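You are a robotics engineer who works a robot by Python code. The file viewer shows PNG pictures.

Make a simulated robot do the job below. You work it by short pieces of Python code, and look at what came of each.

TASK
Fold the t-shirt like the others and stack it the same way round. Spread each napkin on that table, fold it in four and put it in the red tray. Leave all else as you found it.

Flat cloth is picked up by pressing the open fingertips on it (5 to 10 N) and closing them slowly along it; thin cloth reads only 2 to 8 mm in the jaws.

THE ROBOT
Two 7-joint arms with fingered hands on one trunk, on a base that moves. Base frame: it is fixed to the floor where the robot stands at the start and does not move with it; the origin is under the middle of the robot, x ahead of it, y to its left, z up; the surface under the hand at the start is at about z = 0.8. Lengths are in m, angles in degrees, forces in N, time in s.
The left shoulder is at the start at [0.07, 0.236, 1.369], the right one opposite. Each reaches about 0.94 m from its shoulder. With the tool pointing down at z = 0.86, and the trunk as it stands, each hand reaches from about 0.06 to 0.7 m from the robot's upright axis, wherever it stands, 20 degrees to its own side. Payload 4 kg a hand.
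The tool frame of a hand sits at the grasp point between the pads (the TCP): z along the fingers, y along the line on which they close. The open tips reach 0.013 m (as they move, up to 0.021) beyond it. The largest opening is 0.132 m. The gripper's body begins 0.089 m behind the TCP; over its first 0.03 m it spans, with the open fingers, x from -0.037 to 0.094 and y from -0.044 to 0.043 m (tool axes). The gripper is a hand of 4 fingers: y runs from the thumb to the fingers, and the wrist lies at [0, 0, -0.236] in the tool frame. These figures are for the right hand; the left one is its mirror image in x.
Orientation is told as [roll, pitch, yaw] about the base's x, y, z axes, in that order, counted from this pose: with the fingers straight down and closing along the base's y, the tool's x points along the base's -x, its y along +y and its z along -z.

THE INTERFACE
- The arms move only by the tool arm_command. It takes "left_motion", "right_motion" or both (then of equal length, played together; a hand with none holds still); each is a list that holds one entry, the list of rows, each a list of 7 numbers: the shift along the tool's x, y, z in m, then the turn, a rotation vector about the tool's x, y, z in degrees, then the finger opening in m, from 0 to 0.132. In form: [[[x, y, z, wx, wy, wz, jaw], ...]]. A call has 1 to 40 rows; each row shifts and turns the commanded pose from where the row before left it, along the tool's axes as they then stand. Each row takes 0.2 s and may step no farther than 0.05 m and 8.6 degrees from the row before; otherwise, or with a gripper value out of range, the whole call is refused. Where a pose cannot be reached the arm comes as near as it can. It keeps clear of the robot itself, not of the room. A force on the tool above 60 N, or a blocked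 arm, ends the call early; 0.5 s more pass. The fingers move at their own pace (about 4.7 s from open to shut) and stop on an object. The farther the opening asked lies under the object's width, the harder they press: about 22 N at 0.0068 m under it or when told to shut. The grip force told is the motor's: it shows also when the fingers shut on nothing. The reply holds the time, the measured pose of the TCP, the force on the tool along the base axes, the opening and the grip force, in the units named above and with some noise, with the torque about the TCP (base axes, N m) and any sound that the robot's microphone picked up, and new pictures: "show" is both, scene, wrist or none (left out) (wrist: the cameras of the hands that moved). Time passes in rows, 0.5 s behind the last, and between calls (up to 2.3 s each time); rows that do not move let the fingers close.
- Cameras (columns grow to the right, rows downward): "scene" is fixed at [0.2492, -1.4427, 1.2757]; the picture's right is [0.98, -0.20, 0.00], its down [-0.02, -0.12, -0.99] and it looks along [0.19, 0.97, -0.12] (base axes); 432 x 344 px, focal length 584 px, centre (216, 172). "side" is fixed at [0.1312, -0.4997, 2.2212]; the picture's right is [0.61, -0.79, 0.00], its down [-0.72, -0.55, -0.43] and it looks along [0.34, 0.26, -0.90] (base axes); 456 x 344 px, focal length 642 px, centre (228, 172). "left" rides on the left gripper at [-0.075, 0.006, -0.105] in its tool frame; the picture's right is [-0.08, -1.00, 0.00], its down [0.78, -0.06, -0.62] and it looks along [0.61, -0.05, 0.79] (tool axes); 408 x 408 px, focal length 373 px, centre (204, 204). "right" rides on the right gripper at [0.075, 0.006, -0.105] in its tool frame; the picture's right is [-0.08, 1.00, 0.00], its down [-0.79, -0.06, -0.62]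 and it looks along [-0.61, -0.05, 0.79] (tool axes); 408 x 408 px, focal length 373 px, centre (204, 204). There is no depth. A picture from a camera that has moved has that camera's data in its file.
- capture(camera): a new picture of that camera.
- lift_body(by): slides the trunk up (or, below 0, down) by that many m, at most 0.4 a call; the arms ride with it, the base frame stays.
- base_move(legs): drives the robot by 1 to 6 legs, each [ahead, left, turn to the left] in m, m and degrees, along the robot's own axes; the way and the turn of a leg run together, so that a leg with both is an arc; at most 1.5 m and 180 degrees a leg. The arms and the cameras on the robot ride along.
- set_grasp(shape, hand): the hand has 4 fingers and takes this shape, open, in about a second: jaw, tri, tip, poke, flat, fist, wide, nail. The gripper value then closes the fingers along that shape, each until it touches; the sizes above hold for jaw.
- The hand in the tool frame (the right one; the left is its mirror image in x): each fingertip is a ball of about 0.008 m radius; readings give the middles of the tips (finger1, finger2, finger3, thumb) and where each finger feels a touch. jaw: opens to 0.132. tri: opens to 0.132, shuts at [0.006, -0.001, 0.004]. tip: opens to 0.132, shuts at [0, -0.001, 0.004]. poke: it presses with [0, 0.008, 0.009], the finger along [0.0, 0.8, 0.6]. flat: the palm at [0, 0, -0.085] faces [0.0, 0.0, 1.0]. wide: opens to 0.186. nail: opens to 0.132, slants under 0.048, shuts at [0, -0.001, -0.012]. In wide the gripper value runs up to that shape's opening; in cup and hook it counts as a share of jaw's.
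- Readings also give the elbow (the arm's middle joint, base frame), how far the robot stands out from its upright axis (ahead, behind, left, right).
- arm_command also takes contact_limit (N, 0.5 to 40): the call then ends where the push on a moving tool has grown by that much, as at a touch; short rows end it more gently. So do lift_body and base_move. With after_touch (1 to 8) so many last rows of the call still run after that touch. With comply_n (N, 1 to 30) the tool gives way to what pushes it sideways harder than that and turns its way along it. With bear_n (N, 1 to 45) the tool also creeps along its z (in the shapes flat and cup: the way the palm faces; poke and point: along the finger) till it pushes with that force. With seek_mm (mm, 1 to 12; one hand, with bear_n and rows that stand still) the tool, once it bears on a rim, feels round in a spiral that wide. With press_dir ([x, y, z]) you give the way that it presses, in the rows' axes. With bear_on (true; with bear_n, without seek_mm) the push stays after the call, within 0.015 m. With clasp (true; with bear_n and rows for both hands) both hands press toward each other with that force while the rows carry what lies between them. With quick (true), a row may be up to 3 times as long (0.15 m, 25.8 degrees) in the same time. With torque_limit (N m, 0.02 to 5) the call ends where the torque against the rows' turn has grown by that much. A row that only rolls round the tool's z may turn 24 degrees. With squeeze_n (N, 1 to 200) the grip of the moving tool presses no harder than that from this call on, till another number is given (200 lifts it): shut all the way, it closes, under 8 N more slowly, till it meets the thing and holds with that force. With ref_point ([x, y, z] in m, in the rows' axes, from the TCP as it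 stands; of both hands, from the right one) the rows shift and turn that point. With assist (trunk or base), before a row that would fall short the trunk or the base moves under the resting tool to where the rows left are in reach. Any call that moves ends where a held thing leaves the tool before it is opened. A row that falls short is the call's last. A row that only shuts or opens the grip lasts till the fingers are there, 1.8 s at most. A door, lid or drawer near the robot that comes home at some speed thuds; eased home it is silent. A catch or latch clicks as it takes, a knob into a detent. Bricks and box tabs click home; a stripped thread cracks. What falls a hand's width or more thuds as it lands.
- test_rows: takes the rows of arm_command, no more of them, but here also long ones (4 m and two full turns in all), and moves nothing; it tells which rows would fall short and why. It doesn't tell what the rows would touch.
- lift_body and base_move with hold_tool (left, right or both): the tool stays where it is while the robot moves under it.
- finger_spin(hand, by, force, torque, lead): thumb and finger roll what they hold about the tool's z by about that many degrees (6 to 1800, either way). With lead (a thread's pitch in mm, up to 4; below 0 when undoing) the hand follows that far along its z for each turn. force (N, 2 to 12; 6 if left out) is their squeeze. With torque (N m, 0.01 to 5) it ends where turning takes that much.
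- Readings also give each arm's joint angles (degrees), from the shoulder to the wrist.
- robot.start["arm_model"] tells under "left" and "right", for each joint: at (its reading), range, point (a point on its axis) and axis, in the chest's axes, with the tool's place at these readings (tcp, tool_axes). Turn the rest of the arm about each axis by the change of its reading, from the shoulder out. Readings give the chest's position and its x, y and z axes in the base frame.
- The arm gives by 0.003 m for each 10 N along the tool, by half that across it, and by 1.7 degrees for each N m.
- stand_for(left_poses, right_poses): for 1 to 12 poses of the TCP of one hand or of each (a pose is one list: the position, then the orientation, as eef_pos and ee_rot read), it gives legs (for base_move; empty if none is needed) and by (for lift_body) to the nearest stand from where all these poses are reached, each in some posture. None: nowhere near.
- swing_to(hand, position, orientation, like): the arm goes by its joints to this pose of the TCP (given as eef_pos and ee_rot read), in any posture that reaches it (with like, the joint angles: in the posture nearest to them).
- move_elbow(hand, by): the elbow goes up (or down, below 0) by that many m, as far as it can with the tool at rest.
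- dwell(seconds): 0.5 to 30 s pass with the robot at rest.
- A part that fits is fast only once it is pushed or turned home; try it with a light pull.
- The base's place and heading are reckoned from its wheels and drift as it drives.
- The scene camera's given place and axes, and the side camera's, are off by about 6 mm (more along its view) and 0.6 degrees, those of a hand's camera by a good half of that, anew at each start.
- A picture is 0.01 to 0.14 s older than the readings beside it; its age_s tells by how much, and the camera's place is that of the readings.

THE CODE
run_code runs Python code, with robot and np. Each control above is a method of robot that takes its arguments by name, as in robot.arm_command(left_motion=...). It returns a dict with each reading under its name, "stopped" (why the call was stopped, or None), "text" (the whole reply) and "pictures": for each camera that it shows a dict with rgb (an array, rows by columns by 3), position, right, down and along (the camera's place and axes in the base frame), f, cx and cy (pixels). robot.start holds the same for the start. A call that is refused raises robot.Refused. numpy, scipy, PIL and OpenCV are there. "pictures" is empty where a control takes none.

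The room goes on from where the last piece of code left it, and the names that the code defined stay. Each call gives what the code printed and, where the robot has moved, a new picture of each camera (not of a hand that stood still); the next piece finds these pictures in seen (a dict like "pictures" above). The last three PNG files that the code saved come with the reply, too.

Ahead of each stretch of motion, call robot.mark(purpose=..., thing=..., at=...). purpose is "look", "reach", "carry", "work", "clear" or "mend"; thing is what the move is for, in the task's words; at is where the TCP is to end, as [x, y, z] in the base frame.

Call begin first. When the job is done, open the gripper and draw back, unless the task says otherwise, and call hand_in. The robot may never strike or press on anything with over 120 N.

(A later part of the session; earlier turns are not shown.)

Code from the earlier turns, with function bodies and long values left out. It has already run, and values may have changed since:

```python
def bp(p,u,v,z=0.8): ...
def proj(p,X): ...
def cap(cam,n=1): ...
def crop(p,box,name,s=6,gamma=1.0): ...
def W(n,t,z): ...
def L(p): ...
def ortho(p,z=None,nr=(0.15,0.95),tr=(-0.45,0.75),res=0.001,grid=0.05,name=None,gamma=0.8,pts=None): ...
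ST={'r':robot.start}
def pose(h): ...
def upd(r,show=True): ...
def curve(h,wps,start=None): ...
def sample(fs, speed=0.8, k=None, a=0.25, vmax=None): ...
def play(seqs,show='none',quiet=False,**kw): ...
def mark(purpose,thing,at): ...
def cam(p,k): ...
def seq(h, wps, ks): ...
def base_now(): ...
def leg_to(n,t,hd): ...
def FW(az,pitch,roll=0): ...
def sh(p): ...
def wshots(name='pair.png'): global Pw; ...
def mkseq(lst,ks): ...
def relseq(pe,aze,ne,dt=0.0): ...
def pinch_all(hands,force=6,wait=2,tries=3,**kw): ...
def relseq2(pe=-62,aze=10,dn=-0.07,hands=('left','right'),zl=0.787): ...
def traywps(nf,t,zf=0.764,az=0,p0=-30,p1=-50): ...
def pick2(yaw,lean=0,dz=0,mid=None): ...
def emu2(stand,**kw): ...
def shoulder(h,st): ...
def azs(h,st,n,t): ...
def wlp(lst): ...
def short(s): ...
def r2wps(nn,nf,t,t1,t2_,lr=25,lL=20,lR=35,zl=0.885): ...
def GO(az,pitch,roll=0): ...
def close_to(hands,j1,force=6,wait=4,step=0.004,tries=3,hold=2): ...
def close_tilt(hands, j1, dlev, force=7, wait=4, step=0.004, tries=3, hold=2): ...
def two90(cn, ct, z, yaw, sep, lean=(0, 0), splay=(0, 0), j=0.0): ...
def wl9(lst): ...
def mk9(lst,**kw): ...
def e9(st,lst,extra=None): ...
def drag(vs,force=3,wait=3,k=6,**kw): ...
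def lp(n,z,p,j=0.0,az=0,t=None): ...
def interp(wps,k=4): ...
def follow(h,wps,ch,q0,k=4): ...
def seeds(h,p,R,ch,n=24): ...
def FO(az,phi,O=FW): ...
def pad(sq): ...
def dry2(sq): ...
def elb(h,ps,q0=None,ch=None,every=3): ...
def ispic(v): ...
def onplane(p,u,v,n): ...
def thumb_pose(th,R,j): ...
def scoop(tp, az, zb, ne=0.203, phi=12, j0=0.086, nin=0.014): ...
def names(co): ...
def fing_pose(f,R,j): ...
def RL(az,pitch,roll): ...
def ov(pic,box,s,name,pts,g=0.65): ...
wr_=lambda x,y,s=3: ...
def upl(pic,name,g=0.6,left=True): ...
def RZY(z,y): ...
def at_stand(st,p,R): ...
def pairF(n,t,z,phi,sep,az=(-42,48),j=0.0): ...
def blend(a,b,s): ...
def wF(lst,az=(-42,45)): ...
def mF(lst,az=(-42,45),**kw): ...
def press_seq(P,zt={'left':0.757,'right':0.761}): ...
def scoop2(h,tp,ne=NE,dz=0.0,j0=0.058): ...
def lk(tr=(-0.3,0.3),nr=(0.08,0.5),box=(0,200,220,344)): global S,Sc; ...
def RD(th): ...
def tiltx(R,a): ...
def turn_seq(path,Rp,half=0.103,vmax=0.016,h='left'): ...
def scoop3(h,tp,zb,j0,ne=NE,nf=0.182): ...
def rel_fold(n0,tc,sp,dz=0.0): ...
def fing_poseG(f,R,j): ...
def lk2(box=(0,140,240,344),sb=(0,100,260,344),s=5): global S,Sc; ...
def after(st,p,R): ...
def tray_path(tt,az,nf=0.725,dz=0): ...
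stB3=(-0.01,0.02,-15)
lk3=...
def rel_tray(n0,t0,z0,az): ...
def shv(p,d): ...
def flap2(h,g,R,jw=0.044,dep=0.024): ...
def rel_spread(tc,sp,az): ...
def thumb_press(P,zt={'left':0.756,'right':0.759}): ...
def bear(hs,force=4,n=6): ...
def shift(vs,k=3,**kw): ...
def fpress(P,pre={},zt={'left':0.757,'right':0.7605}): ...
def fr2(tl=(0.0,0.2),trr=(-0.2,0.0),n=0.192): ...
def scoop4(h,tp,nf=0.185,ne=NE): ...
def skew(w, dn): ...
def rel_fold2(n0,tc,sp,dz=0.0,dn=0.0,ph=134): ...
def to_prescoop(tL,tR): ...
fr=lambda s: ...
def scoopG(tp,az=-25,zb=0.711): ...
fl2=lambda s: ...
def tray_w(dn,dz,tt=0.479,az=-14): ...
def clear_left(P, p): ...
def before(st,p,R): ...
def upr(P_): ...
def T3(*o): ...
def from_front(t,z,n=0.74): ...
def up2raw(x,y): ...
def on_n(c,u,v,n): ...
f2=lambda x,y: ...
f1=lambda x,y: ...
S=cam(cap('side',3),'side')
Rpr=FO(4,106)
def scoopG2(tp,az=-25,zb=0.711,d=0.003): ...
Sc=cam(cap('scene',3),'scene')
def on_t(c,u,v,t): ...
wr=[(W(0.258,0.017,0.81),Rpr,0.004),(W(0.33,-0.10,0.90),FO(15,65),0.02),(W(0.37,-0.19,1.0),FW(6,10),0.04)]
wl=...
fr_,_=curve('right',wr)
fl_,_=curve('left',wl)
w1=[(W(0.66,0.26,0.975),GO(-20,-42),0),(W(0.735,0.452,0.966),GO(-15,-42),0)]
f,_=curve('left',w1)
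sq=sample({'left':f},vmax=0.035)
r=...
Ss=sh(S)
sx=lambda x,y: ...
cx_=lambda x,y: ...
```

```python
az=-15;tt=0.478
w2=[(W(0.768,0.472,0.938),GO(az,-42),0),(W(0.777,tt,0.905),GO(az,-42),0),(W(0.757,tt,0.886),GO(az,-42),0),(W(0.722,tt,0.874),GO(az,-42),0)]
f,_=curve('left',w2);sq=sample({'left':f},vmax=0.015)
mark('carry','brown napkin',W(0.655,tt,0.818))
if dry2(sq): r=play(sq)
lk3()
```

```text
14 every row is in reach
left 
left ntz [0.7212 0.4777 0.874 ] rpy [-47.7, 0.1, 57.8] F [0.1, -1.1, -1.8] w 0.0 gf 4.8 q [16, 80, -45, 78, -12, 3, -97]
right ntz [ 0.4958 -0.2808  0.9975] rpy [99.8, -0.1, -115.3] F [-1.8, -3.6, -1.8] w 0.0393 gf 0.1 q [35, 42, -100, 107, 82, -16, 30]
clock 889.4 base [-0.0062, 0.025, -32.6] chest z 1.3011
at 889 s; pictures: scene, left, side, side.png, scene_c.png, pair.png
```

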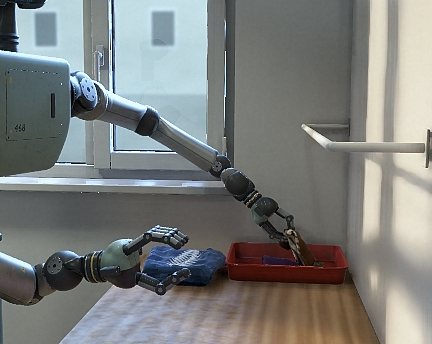

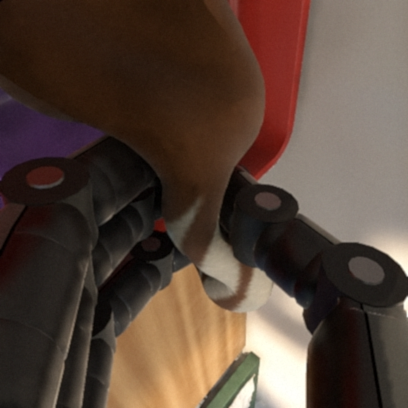

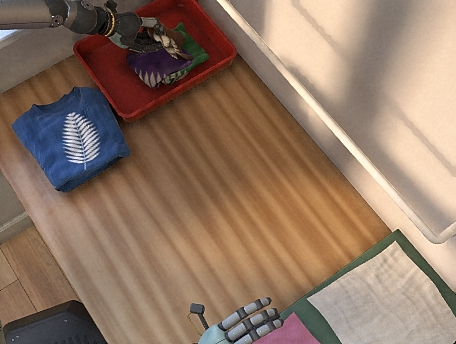

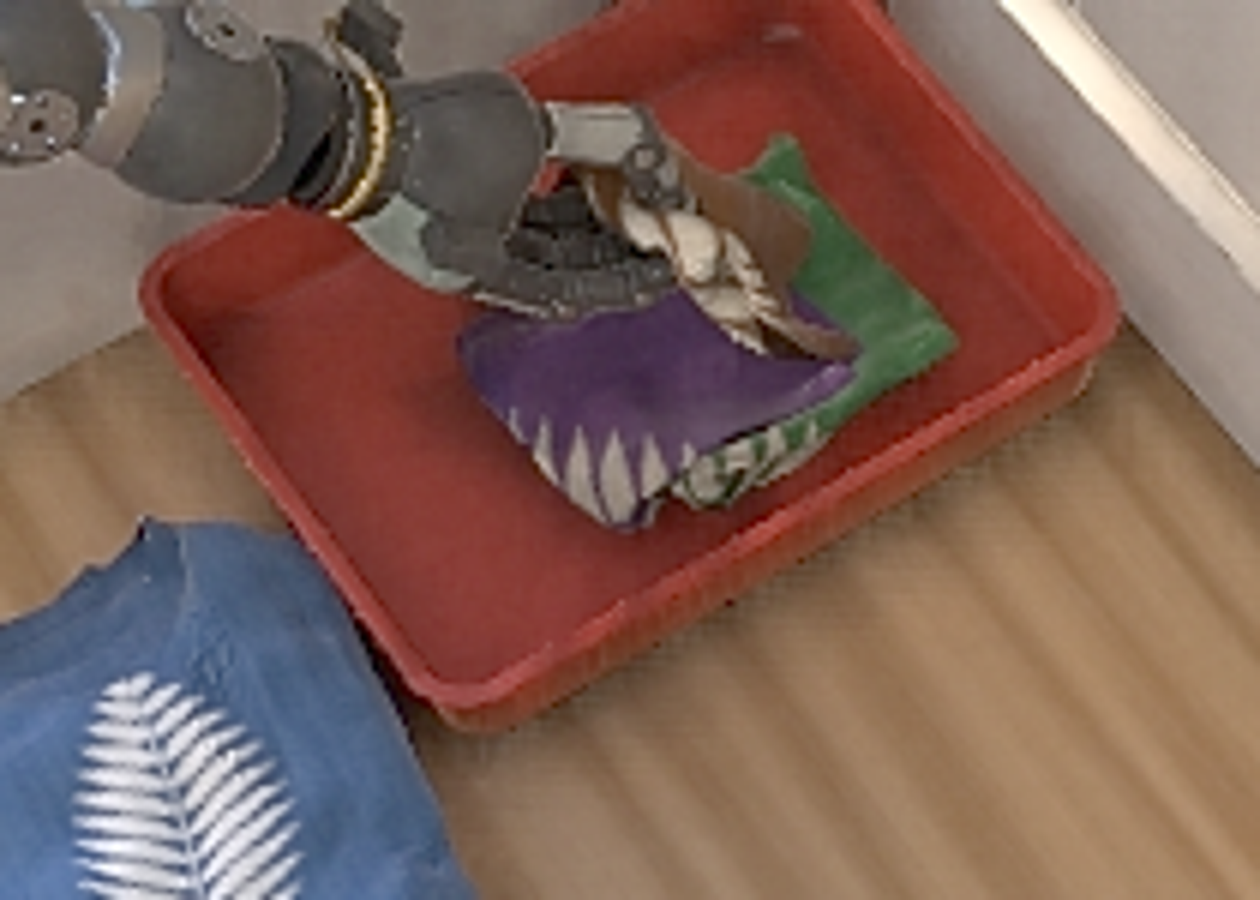

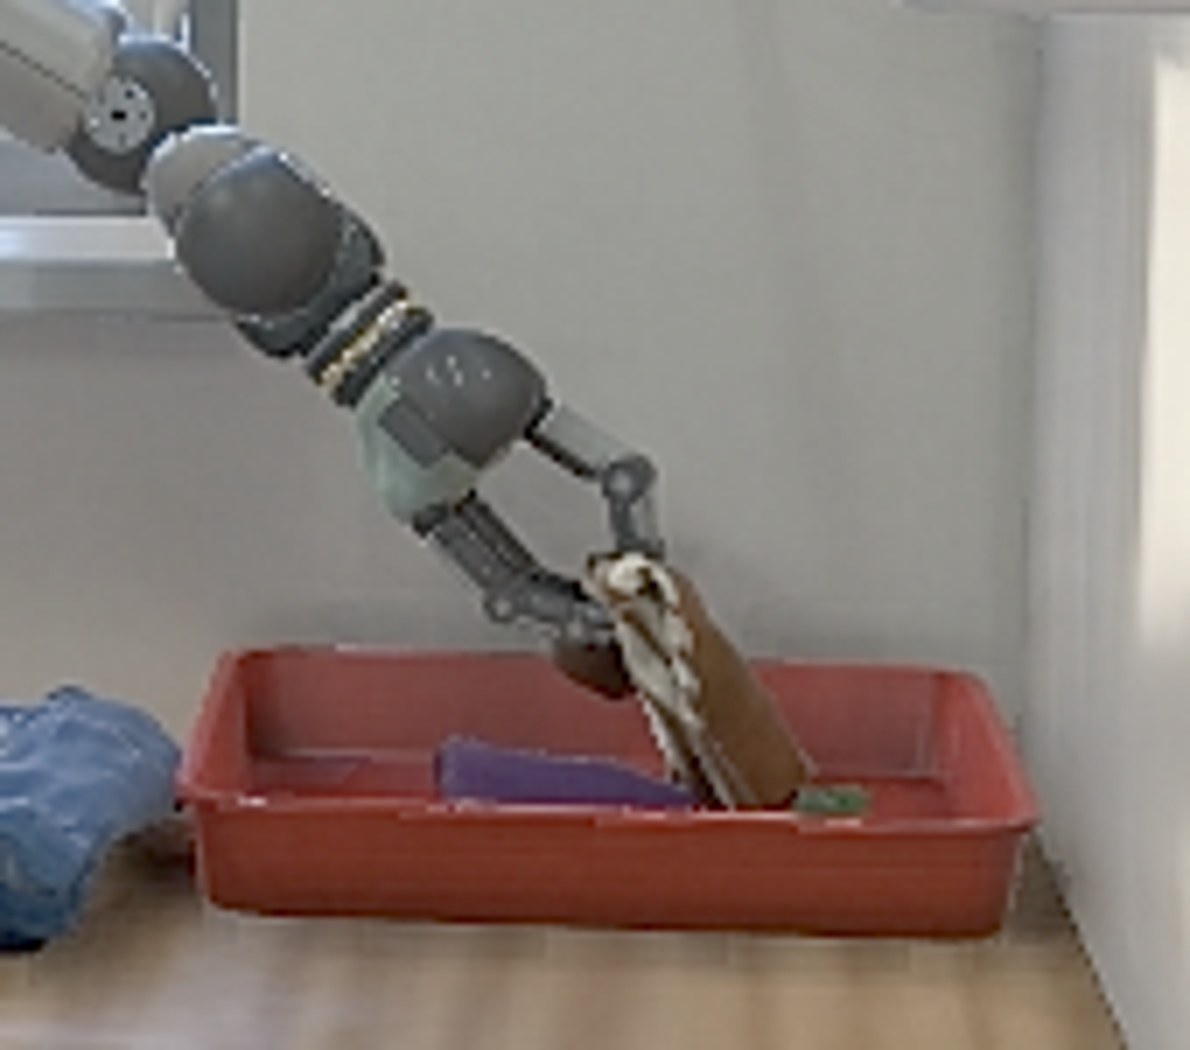

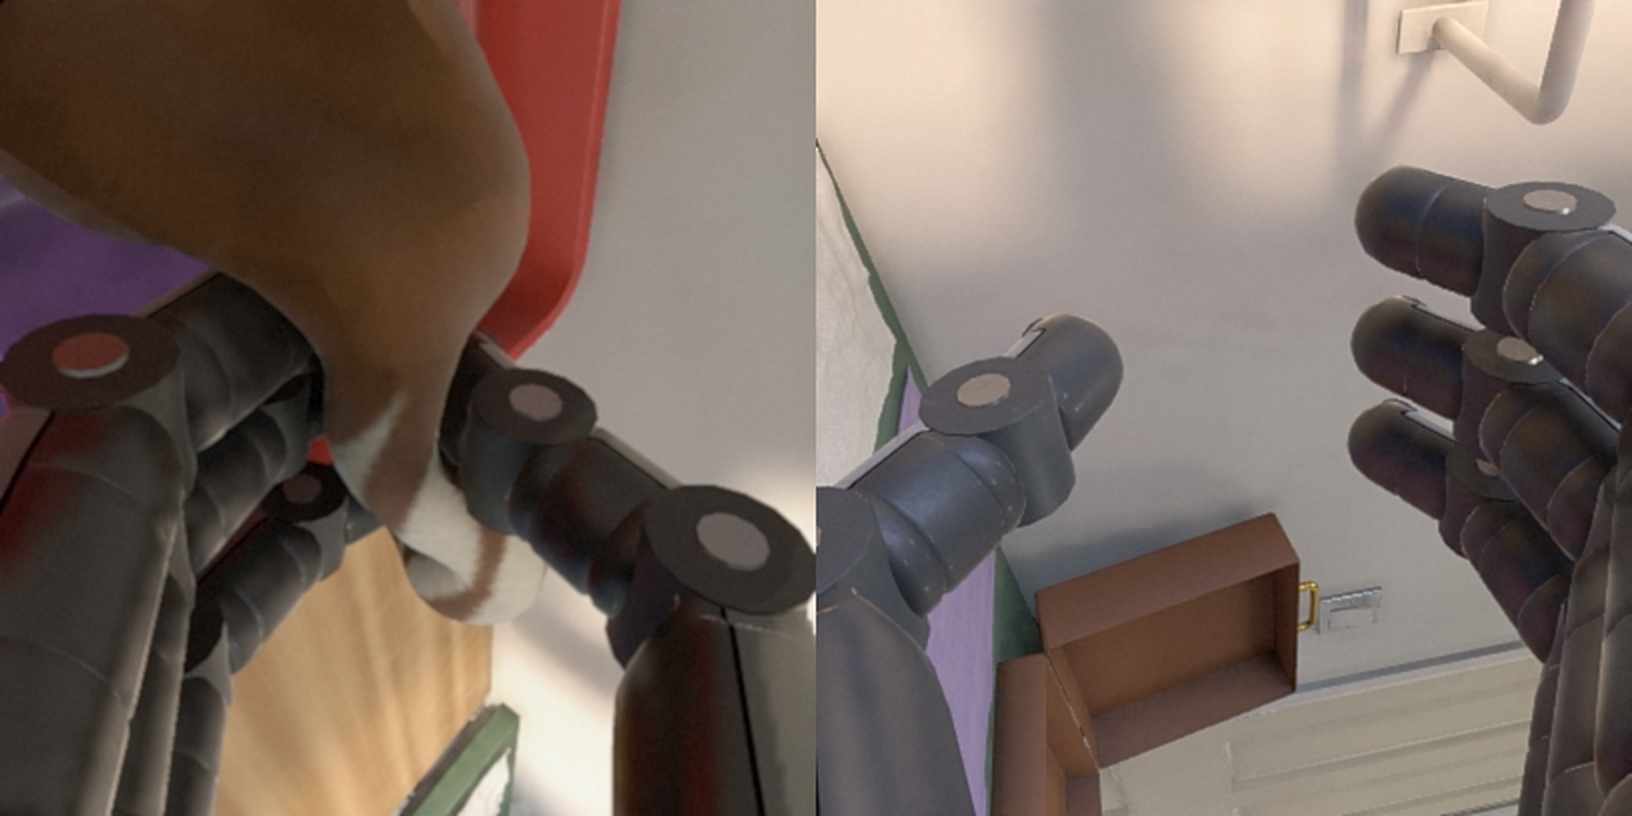

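```python
w3=[(W(0.694,tt,0.861),GO(az,-42),0),(W(0.669,tt,0.841),GO(az,-43),0),(W(0.655,tt,0.821),GO(az,-46),0)]
f,_=curve('left',w3);sq=sample({'left':f},vmax=0.014)
mark('carry','brown napkin',w3[-1][0])
if dry2(sq): r=play(sq)
lk3()
```

```text
8 every row is in reach
left 
left ntz [0.6551 0.4777 0.8219] rpy [-44.1, 0.1, 57.8] F [0.0, -1.0, -1.5] w 0.0 gf 5.6 q [7, 84, -49, 84, -3, 0, -94]
right ntz [ 0.4959 -0.2809  0.9974] rpy [99.8, -0.1, -115.3] F [-1.8, -3.7, -1.9] w 0.0393 gf 0.1 q [35, 42, -100, 107, 82, -16, 30]
clock 891.3 base [-0.0062, 0.025, -32.6] chest z 1.3011
at 891 s; pictures: scene, left, side, side.png, scene_c.png, pair.png
```

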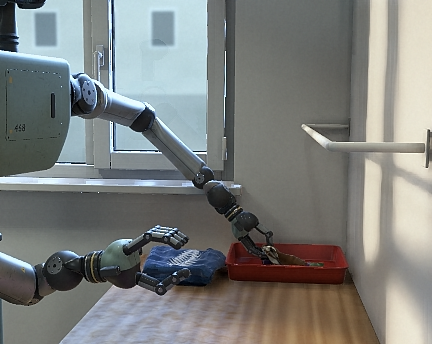

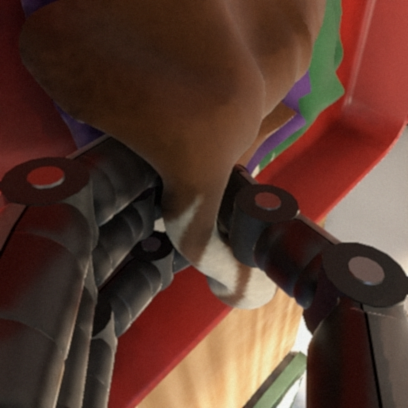

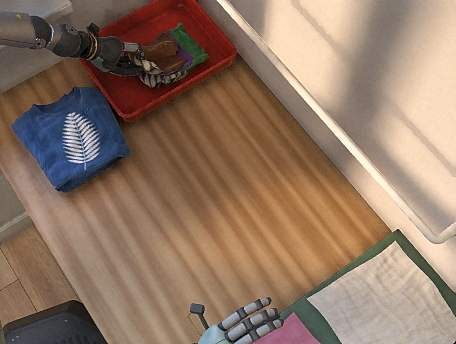

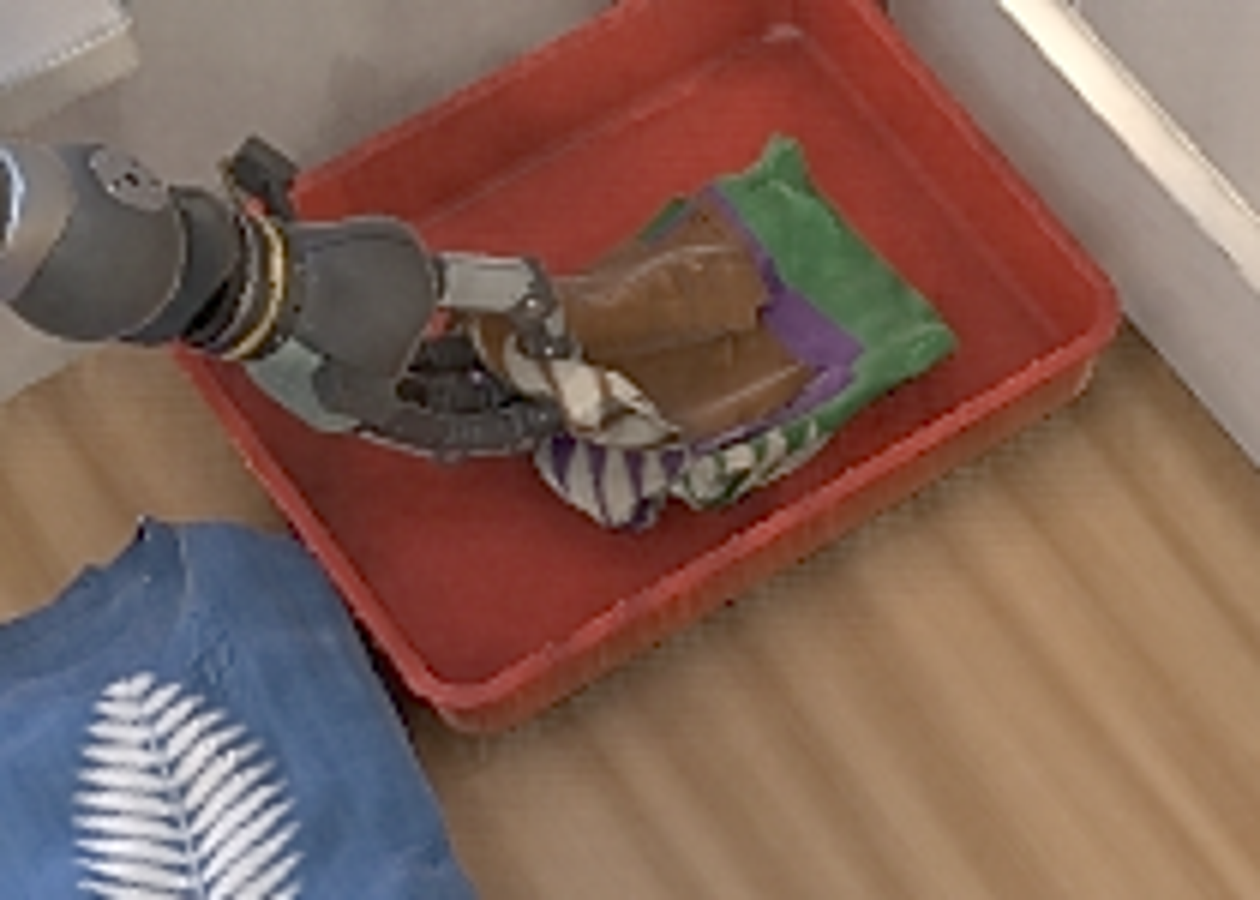

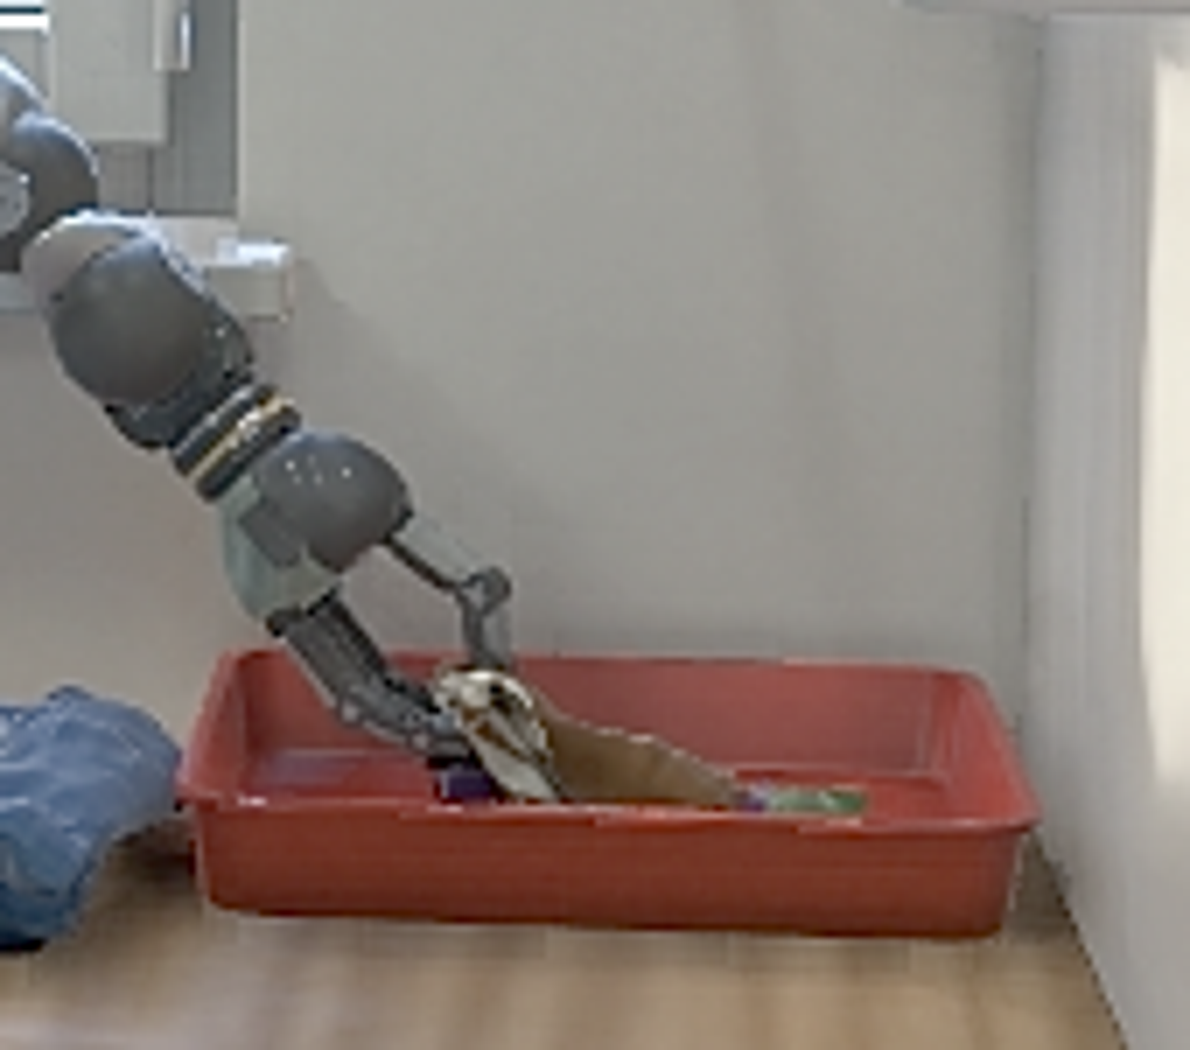

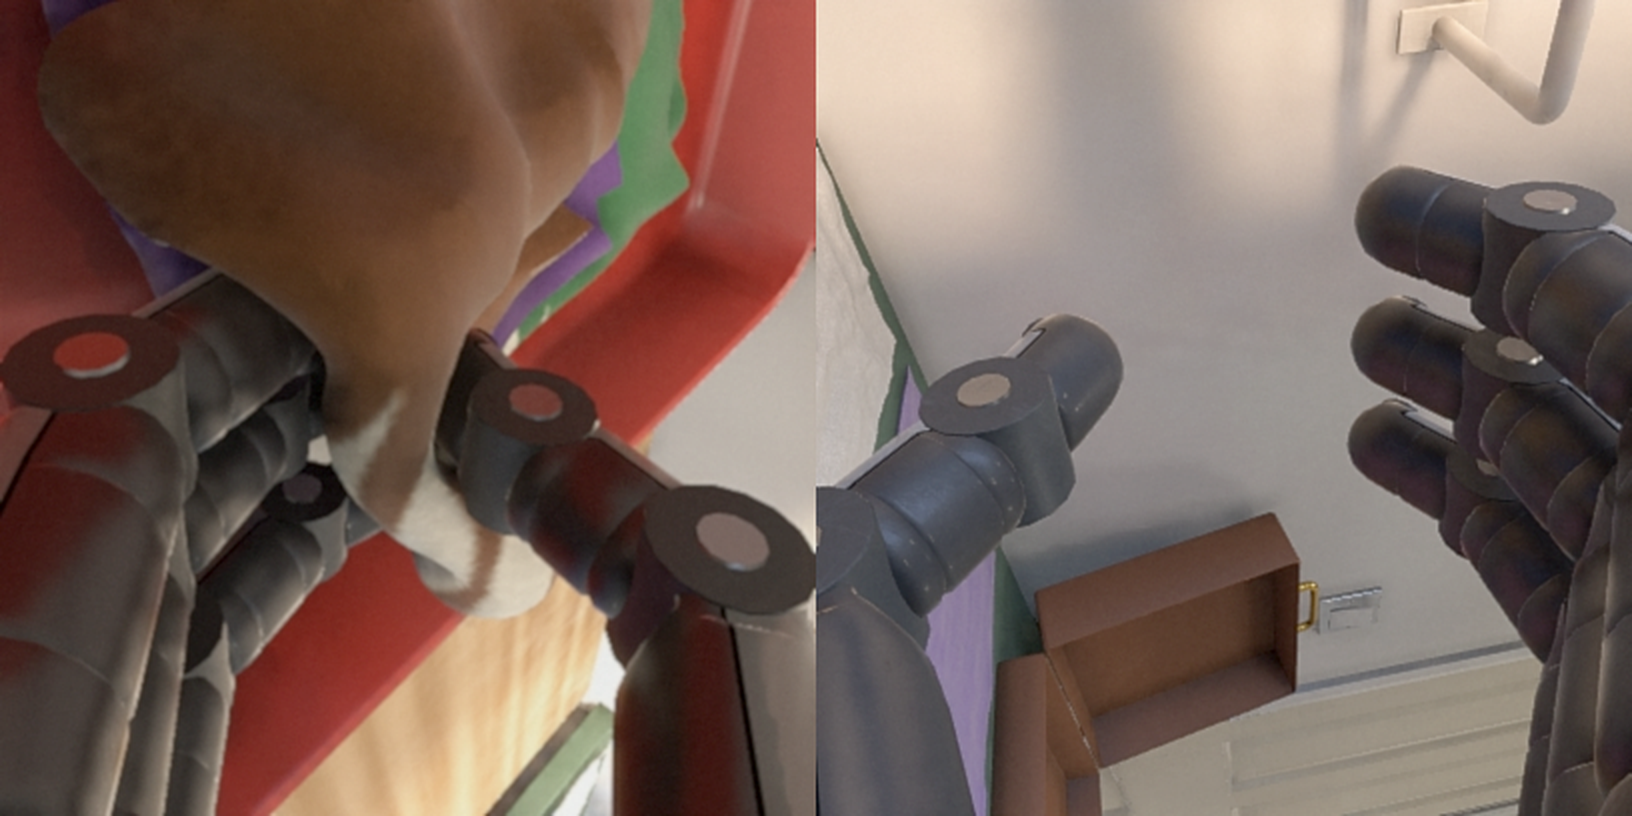

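```python
n0=0.655;z0=0.819
w=[(W(n0-0.002,tt,z0),GO(az,-47),0.006),(W(n0-0.008,tt,z0+0.003),GO(az,-49),0.024),(W(n0-0.045,tt-0.002,z0+0.010),GO(az,-54),0.032),(W(n0-0.056,tt-0.01,z0+0.045),GO(az,-51),0.036),(W(n0-0.06,tt-0.08,z0+0.11),GO(az+2,-44),0.05)]
sq={'left':seq('left',w,[2,4,4,2,4])}
mark('clear','brown napkin',w[-1][0])
if dry2(sq): r=play(sq)
lk3()
```

```text
16 every row is in reach
left 
left ntz [0.5949 0.3977 0.9289] rpy [-46.1, -0.1, 59.8] F [0.2, -0.9, -1.4] w 0.0492 gf 0.0 q [8, 104, -56, 116, 4, -18, -82]
right ntz [ 0.4957 -0.2811  0.9974] rpy [99.8, 0.0, -115.3] F [-1.5, -3.8, -1.5] w 0.0393 gf 0.0 q [35, 42, -100, 107, 82, -16, 30]
clock 895.1 base [-0.0062, 0.0249, -32.6] chest z 1.301
at 895 s; pictures: scene, left, side, side.png, scene_c.png, pair.png
```

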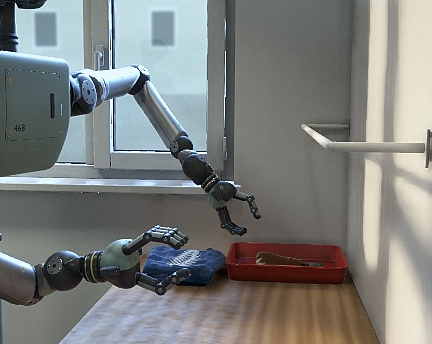

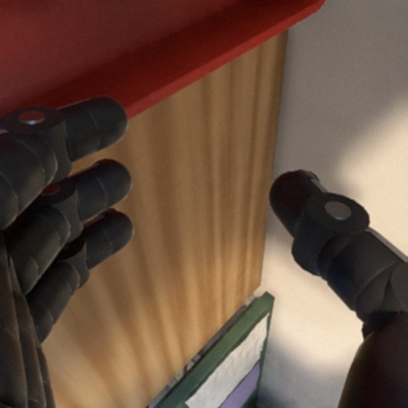

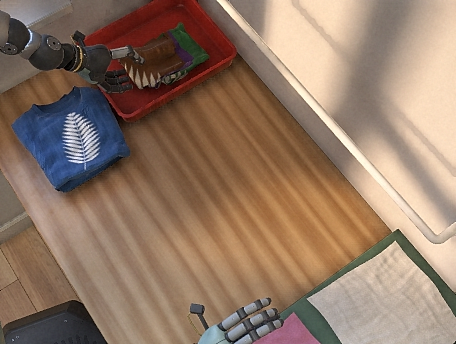

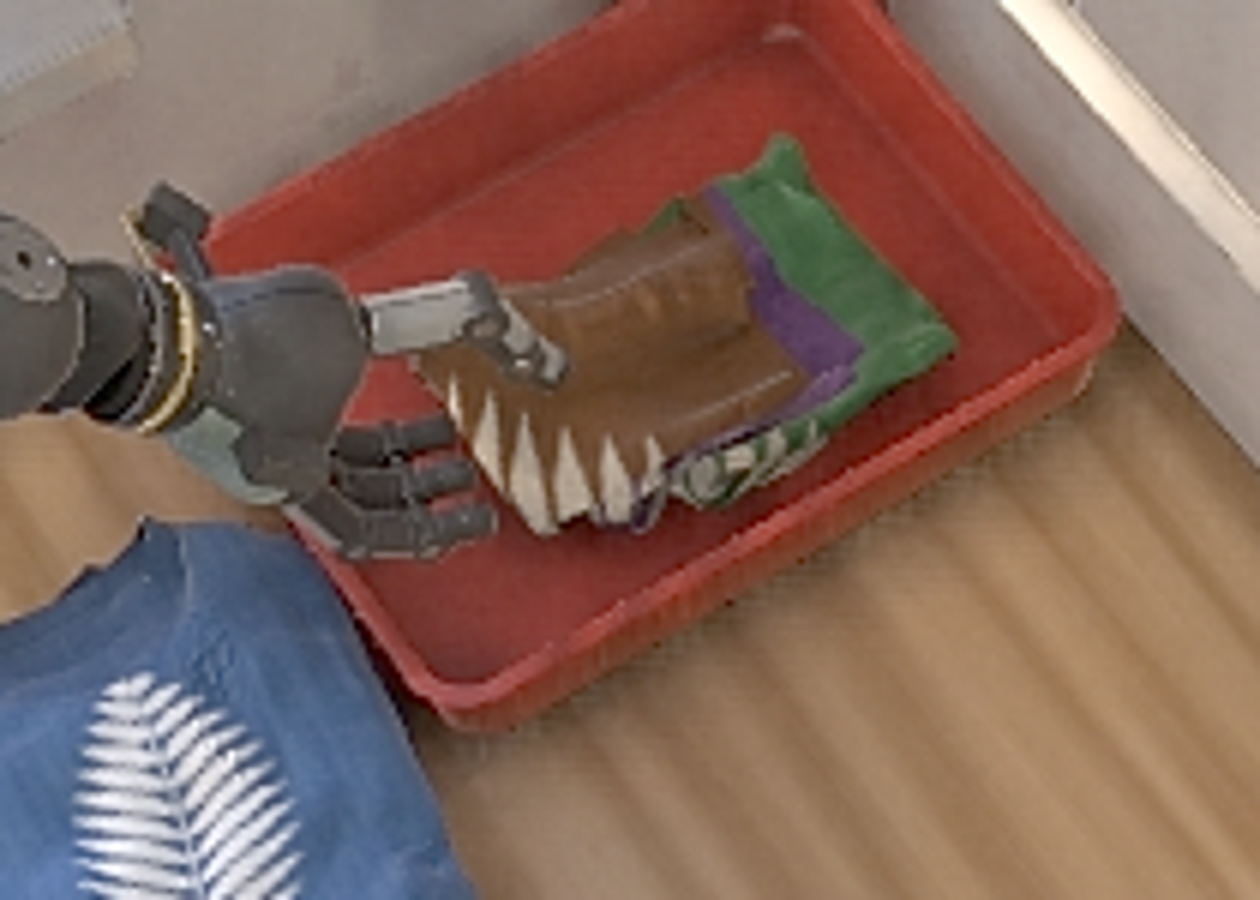

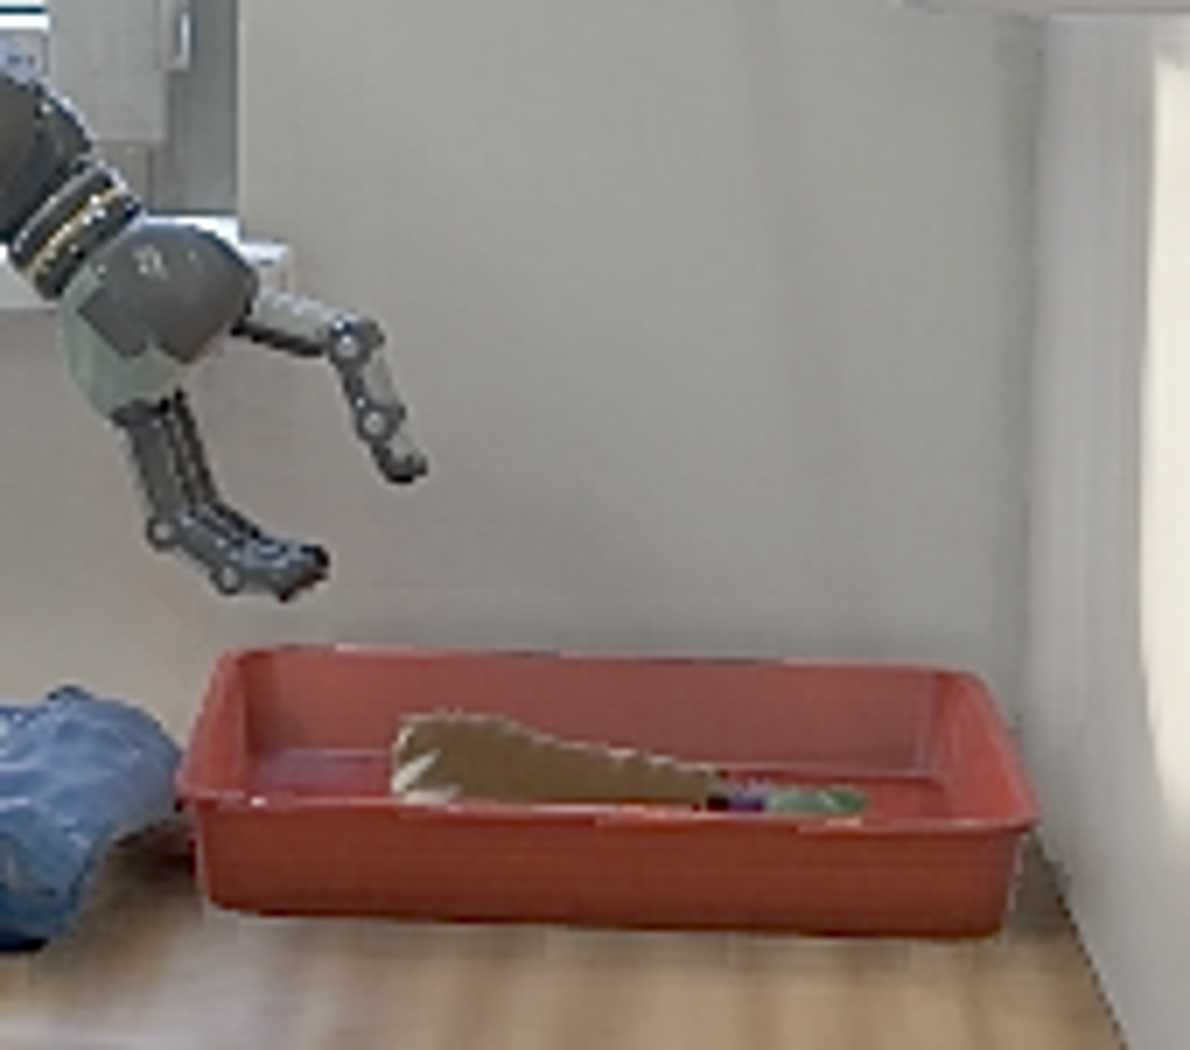

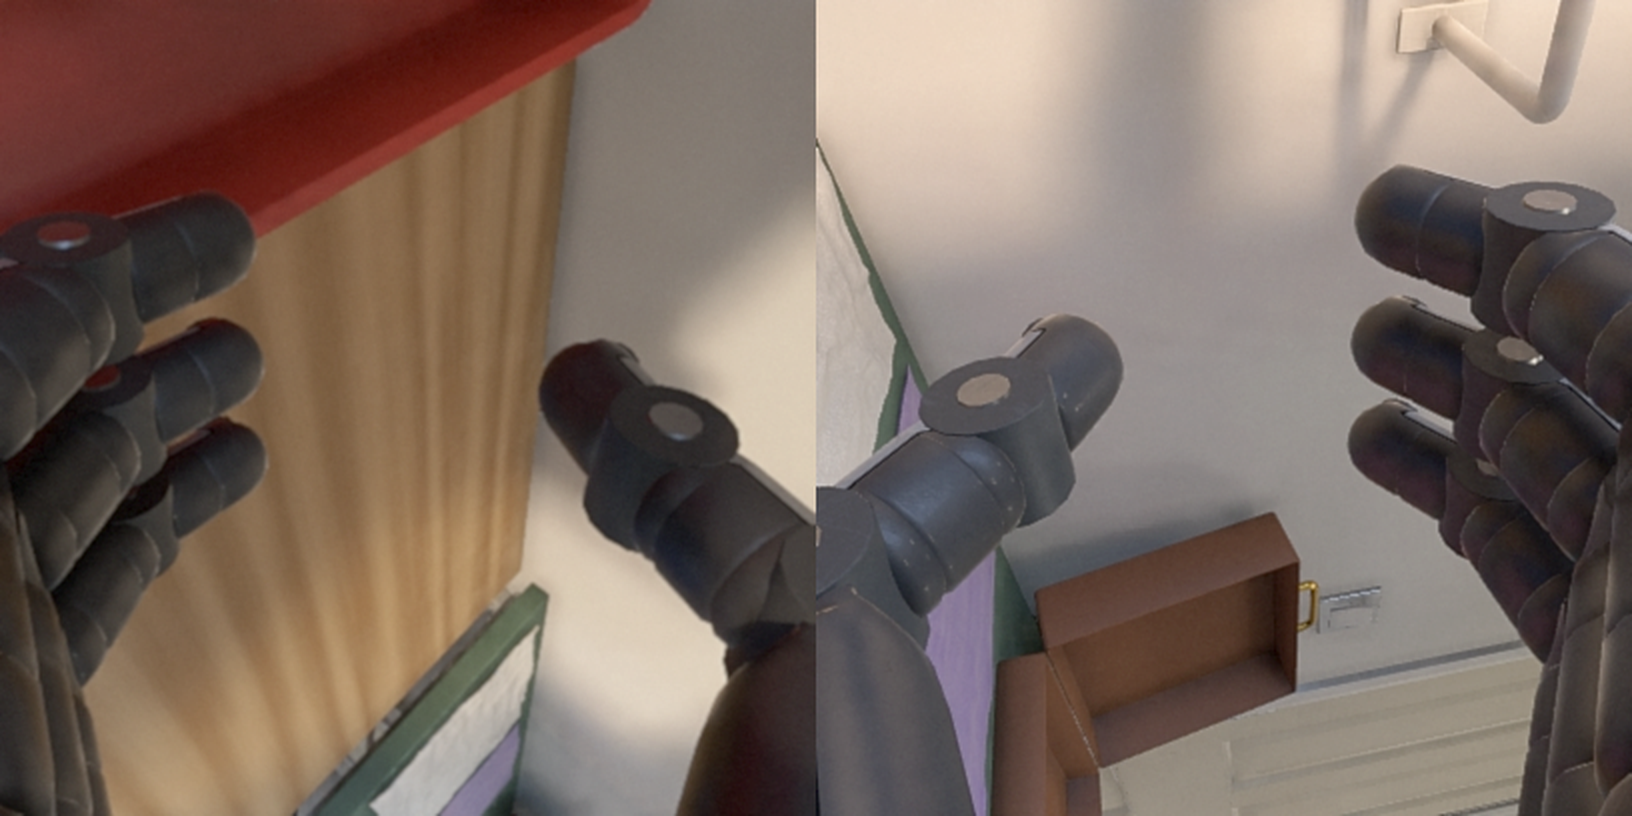

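```python
print(L(ST['r']['left_elbow']).round(3))
wl=[(W(0.575,0.27,0.965),GO(-16,-38),0.075),(W(0.53,0.12,0.985),GO(-24,-28),0.10)]
wr=[(W(0.46,-0.26,1.0),pose('right')[1],0.10)]
sq=sample({'left':curve('left',wl)[0],'right':curve('right',wr)[0]},vmax=0.03);dry2(sq)
elb('left',sq['left'],every=2)
```

```text
[0.218 0.56  1.36 ]
12 every row is in reach
left 
0 [  9 103 -55 117   3 -19 -82] 0.0 elb [0.22 0.56 1.36]
2 [  9 102 -53 123   3 -25 -84] 0.0 elb [0.22 0.56 1.35]
4 [ 10  98 -51 130   3 -34 -87] 0.0 elb [0.23 0.56 1.33]
6 [ 10  92 -51 134   7 -41 -95] 0.0 elb [0.23 0.56 1.29]
8 [   9   83  -52  138   16  -46 -110] 0.0 elb [0.24 0.56 1.24]
10 [   7   73  -54  139   27  -49 -128] 0.0 elb [0.24 0.54 1.18]
11 [   7   71  -55  139   30  -49 -131] 0.0 elb [0.24 0.53 1.17]
at 895 s; pictures: scene, side
```

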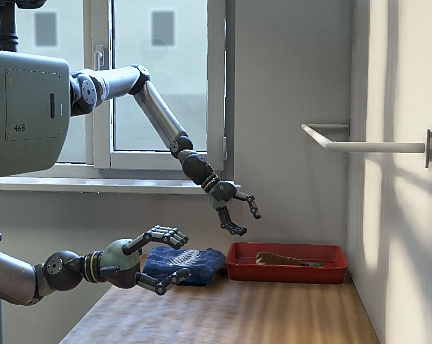

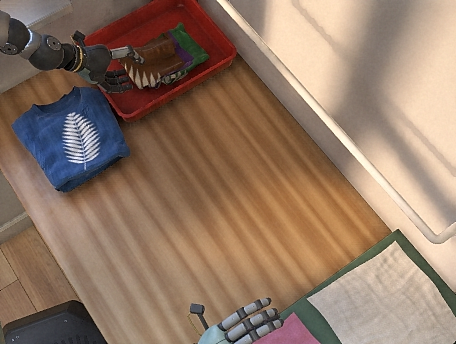

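```python
S=cam(cap('side',8),'side');Sc=cam(cap('scene',8),'scene')
ortho(sh(S),z=0.785,name='o_side.png',tr=(0.33,0.66),nr=(0.51,0.9),gamma=0.6,res=0.00033,grid=0.02)
crop(Sc,(245,235,335,280),'scene_c.png',16,0.55)
```

```text
at 895 s; pictures: o_side.png, scene_c.png
```

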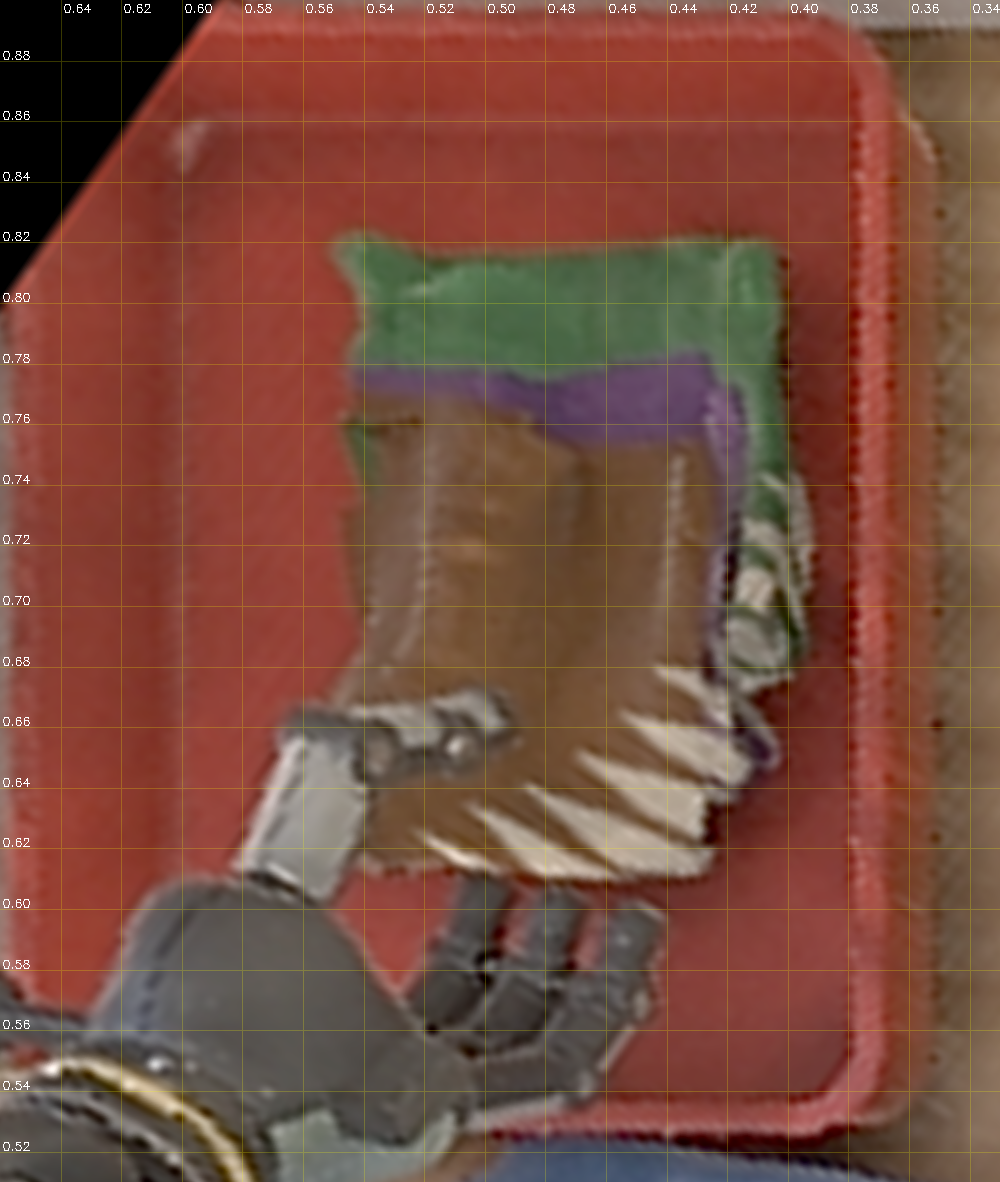

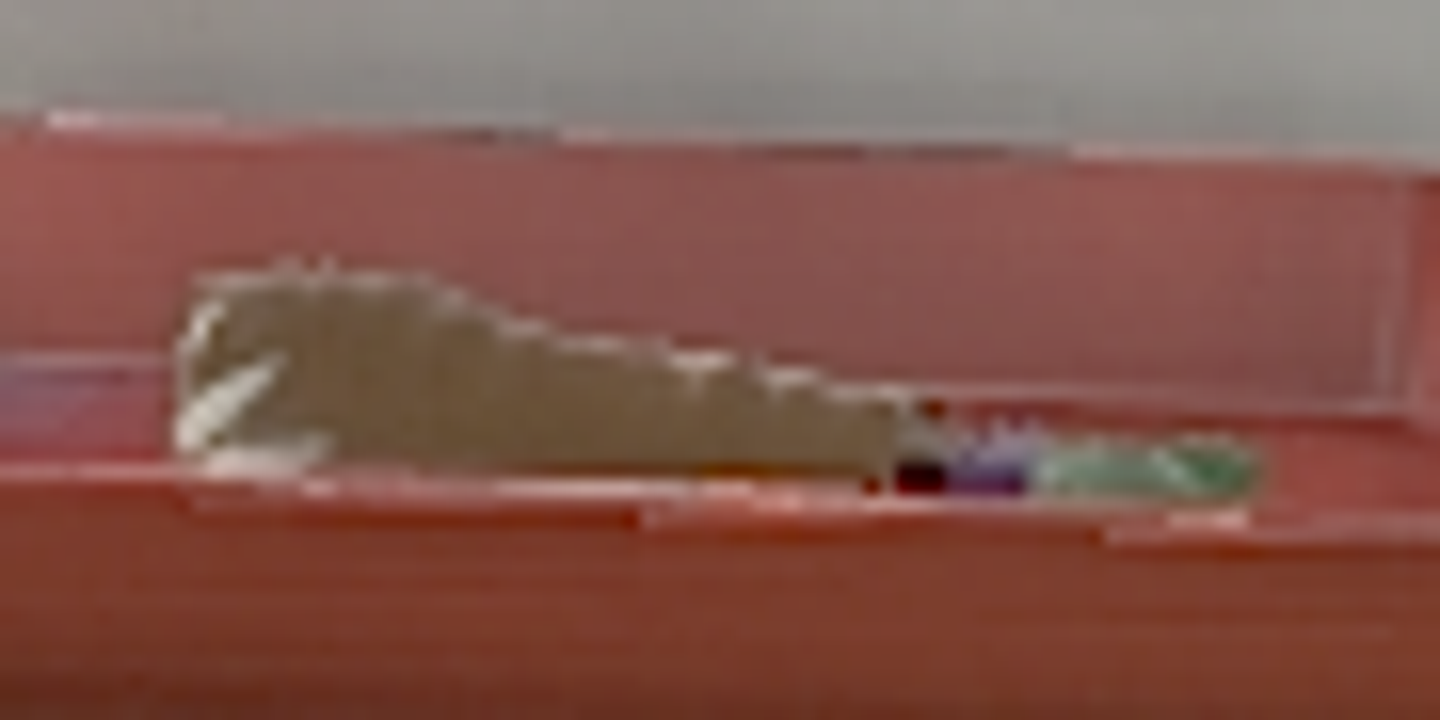

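```python
c16=lambda x,y:(245+x/16,235+y/16)
for nm,xy,t_ in [('fold top',(310,268),0.535),('mid',(600,342),0.515),('mid2',(720,355),0.51),('far',(900,398),0.505),('gap',(920,475),0.48),('purple far',(1000,432),0.54),('green far',(1200,440),0.545),('floor back',(1200,405),0.61),('rim',(700,150),0.635)]:
    print(nm,on_t(Sc,*c16(*xy),t_).round(3))
```

```text
fold top [0.642 0.535 0.807]
mid [0.7   0.515 0.799]
mid2 [0.723 0.51  0.799]
far [0.758 0.505 0.793]
gap [0.761 0.48  0.784]
purple far [0.78  0.54  0.777]
green far [0.82  0.545 0.775]
floor back [0.825 0.61  0.765]
rim [0.722 0.635 0.81 ]
at 895 s; pictures: none, as the robot has not moved
```

```python
wl=[(W(0.59,0.27,0.962),GO(-17,-38),0.075),(W(0.575,0.10,0.975),GO(-25,-27),0.10)]
wr=[(W(0.48,-0.275,1.0),pose('right')[1],0.10)]
sq=sample({'left':curve('left',wl)[0],'right':curve('right',wr)[0]},vmax=0.03)
mark('clear','brown napkin',wl[-1][0])
if dry2(sq): r=play(sq)
e=np.array(ST['r']['left_elbow']);print(L(e).round(3))
stE=(-0.17,-0.01,-15);print(L(after(stE,e,np.eye(3))[0]).round(3),[L(after(stE,*pose(h))[0]).round(3) for h in('left','right')],leg_to(*stE))
S=cam(cap('side',6),'side');Sc=cam(cap('scene',6),'scene')
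crop(S,(0,0,260,210),'side.png',6,0.65);crop(Sc,(120,100,370,310),'scene_c.png',6,0.6)
ortho(sh(S),z=0.79,name='o_side.png',tr=(0.25,0.66),nr=(0.22,0.9),gamma=0.6,res=0.0005,grid=0.05)
```

```text
13 every row is in reach
left 
left ntz [0.5749 0.0998 0.9743] rpy [-62.7, 0.1, 48.1] F [0.4, -1.1, -1.9] w 0.0944 gf 0.1 q [12, 66, -52, 132, 18, -48, -124]
right ntz [ 0.4804 -0.2756  0.9997] rpy [99.7, -0.1, -115.4] F [-1.8, -3.7, -2.0] w 0.0898 gf 0.0 q [18, 42, -79, 112, 70, -9, 24]
clock 898.2 base [-0.0062, 0.025, -32.6] chest z 1.3006
[0.25  0.514 1.147]
[0.09  0.484 1.147] [array([0.418, 0.072, 0.974]), array([ 0.326, -0.304,  1.   ])] [-0.14280069925832392, -0.07200854355597325, 0.40000000000000213]
at 898 s; pictures: scene, right, left, side, side.png, scene_c.png, o_side.png
```

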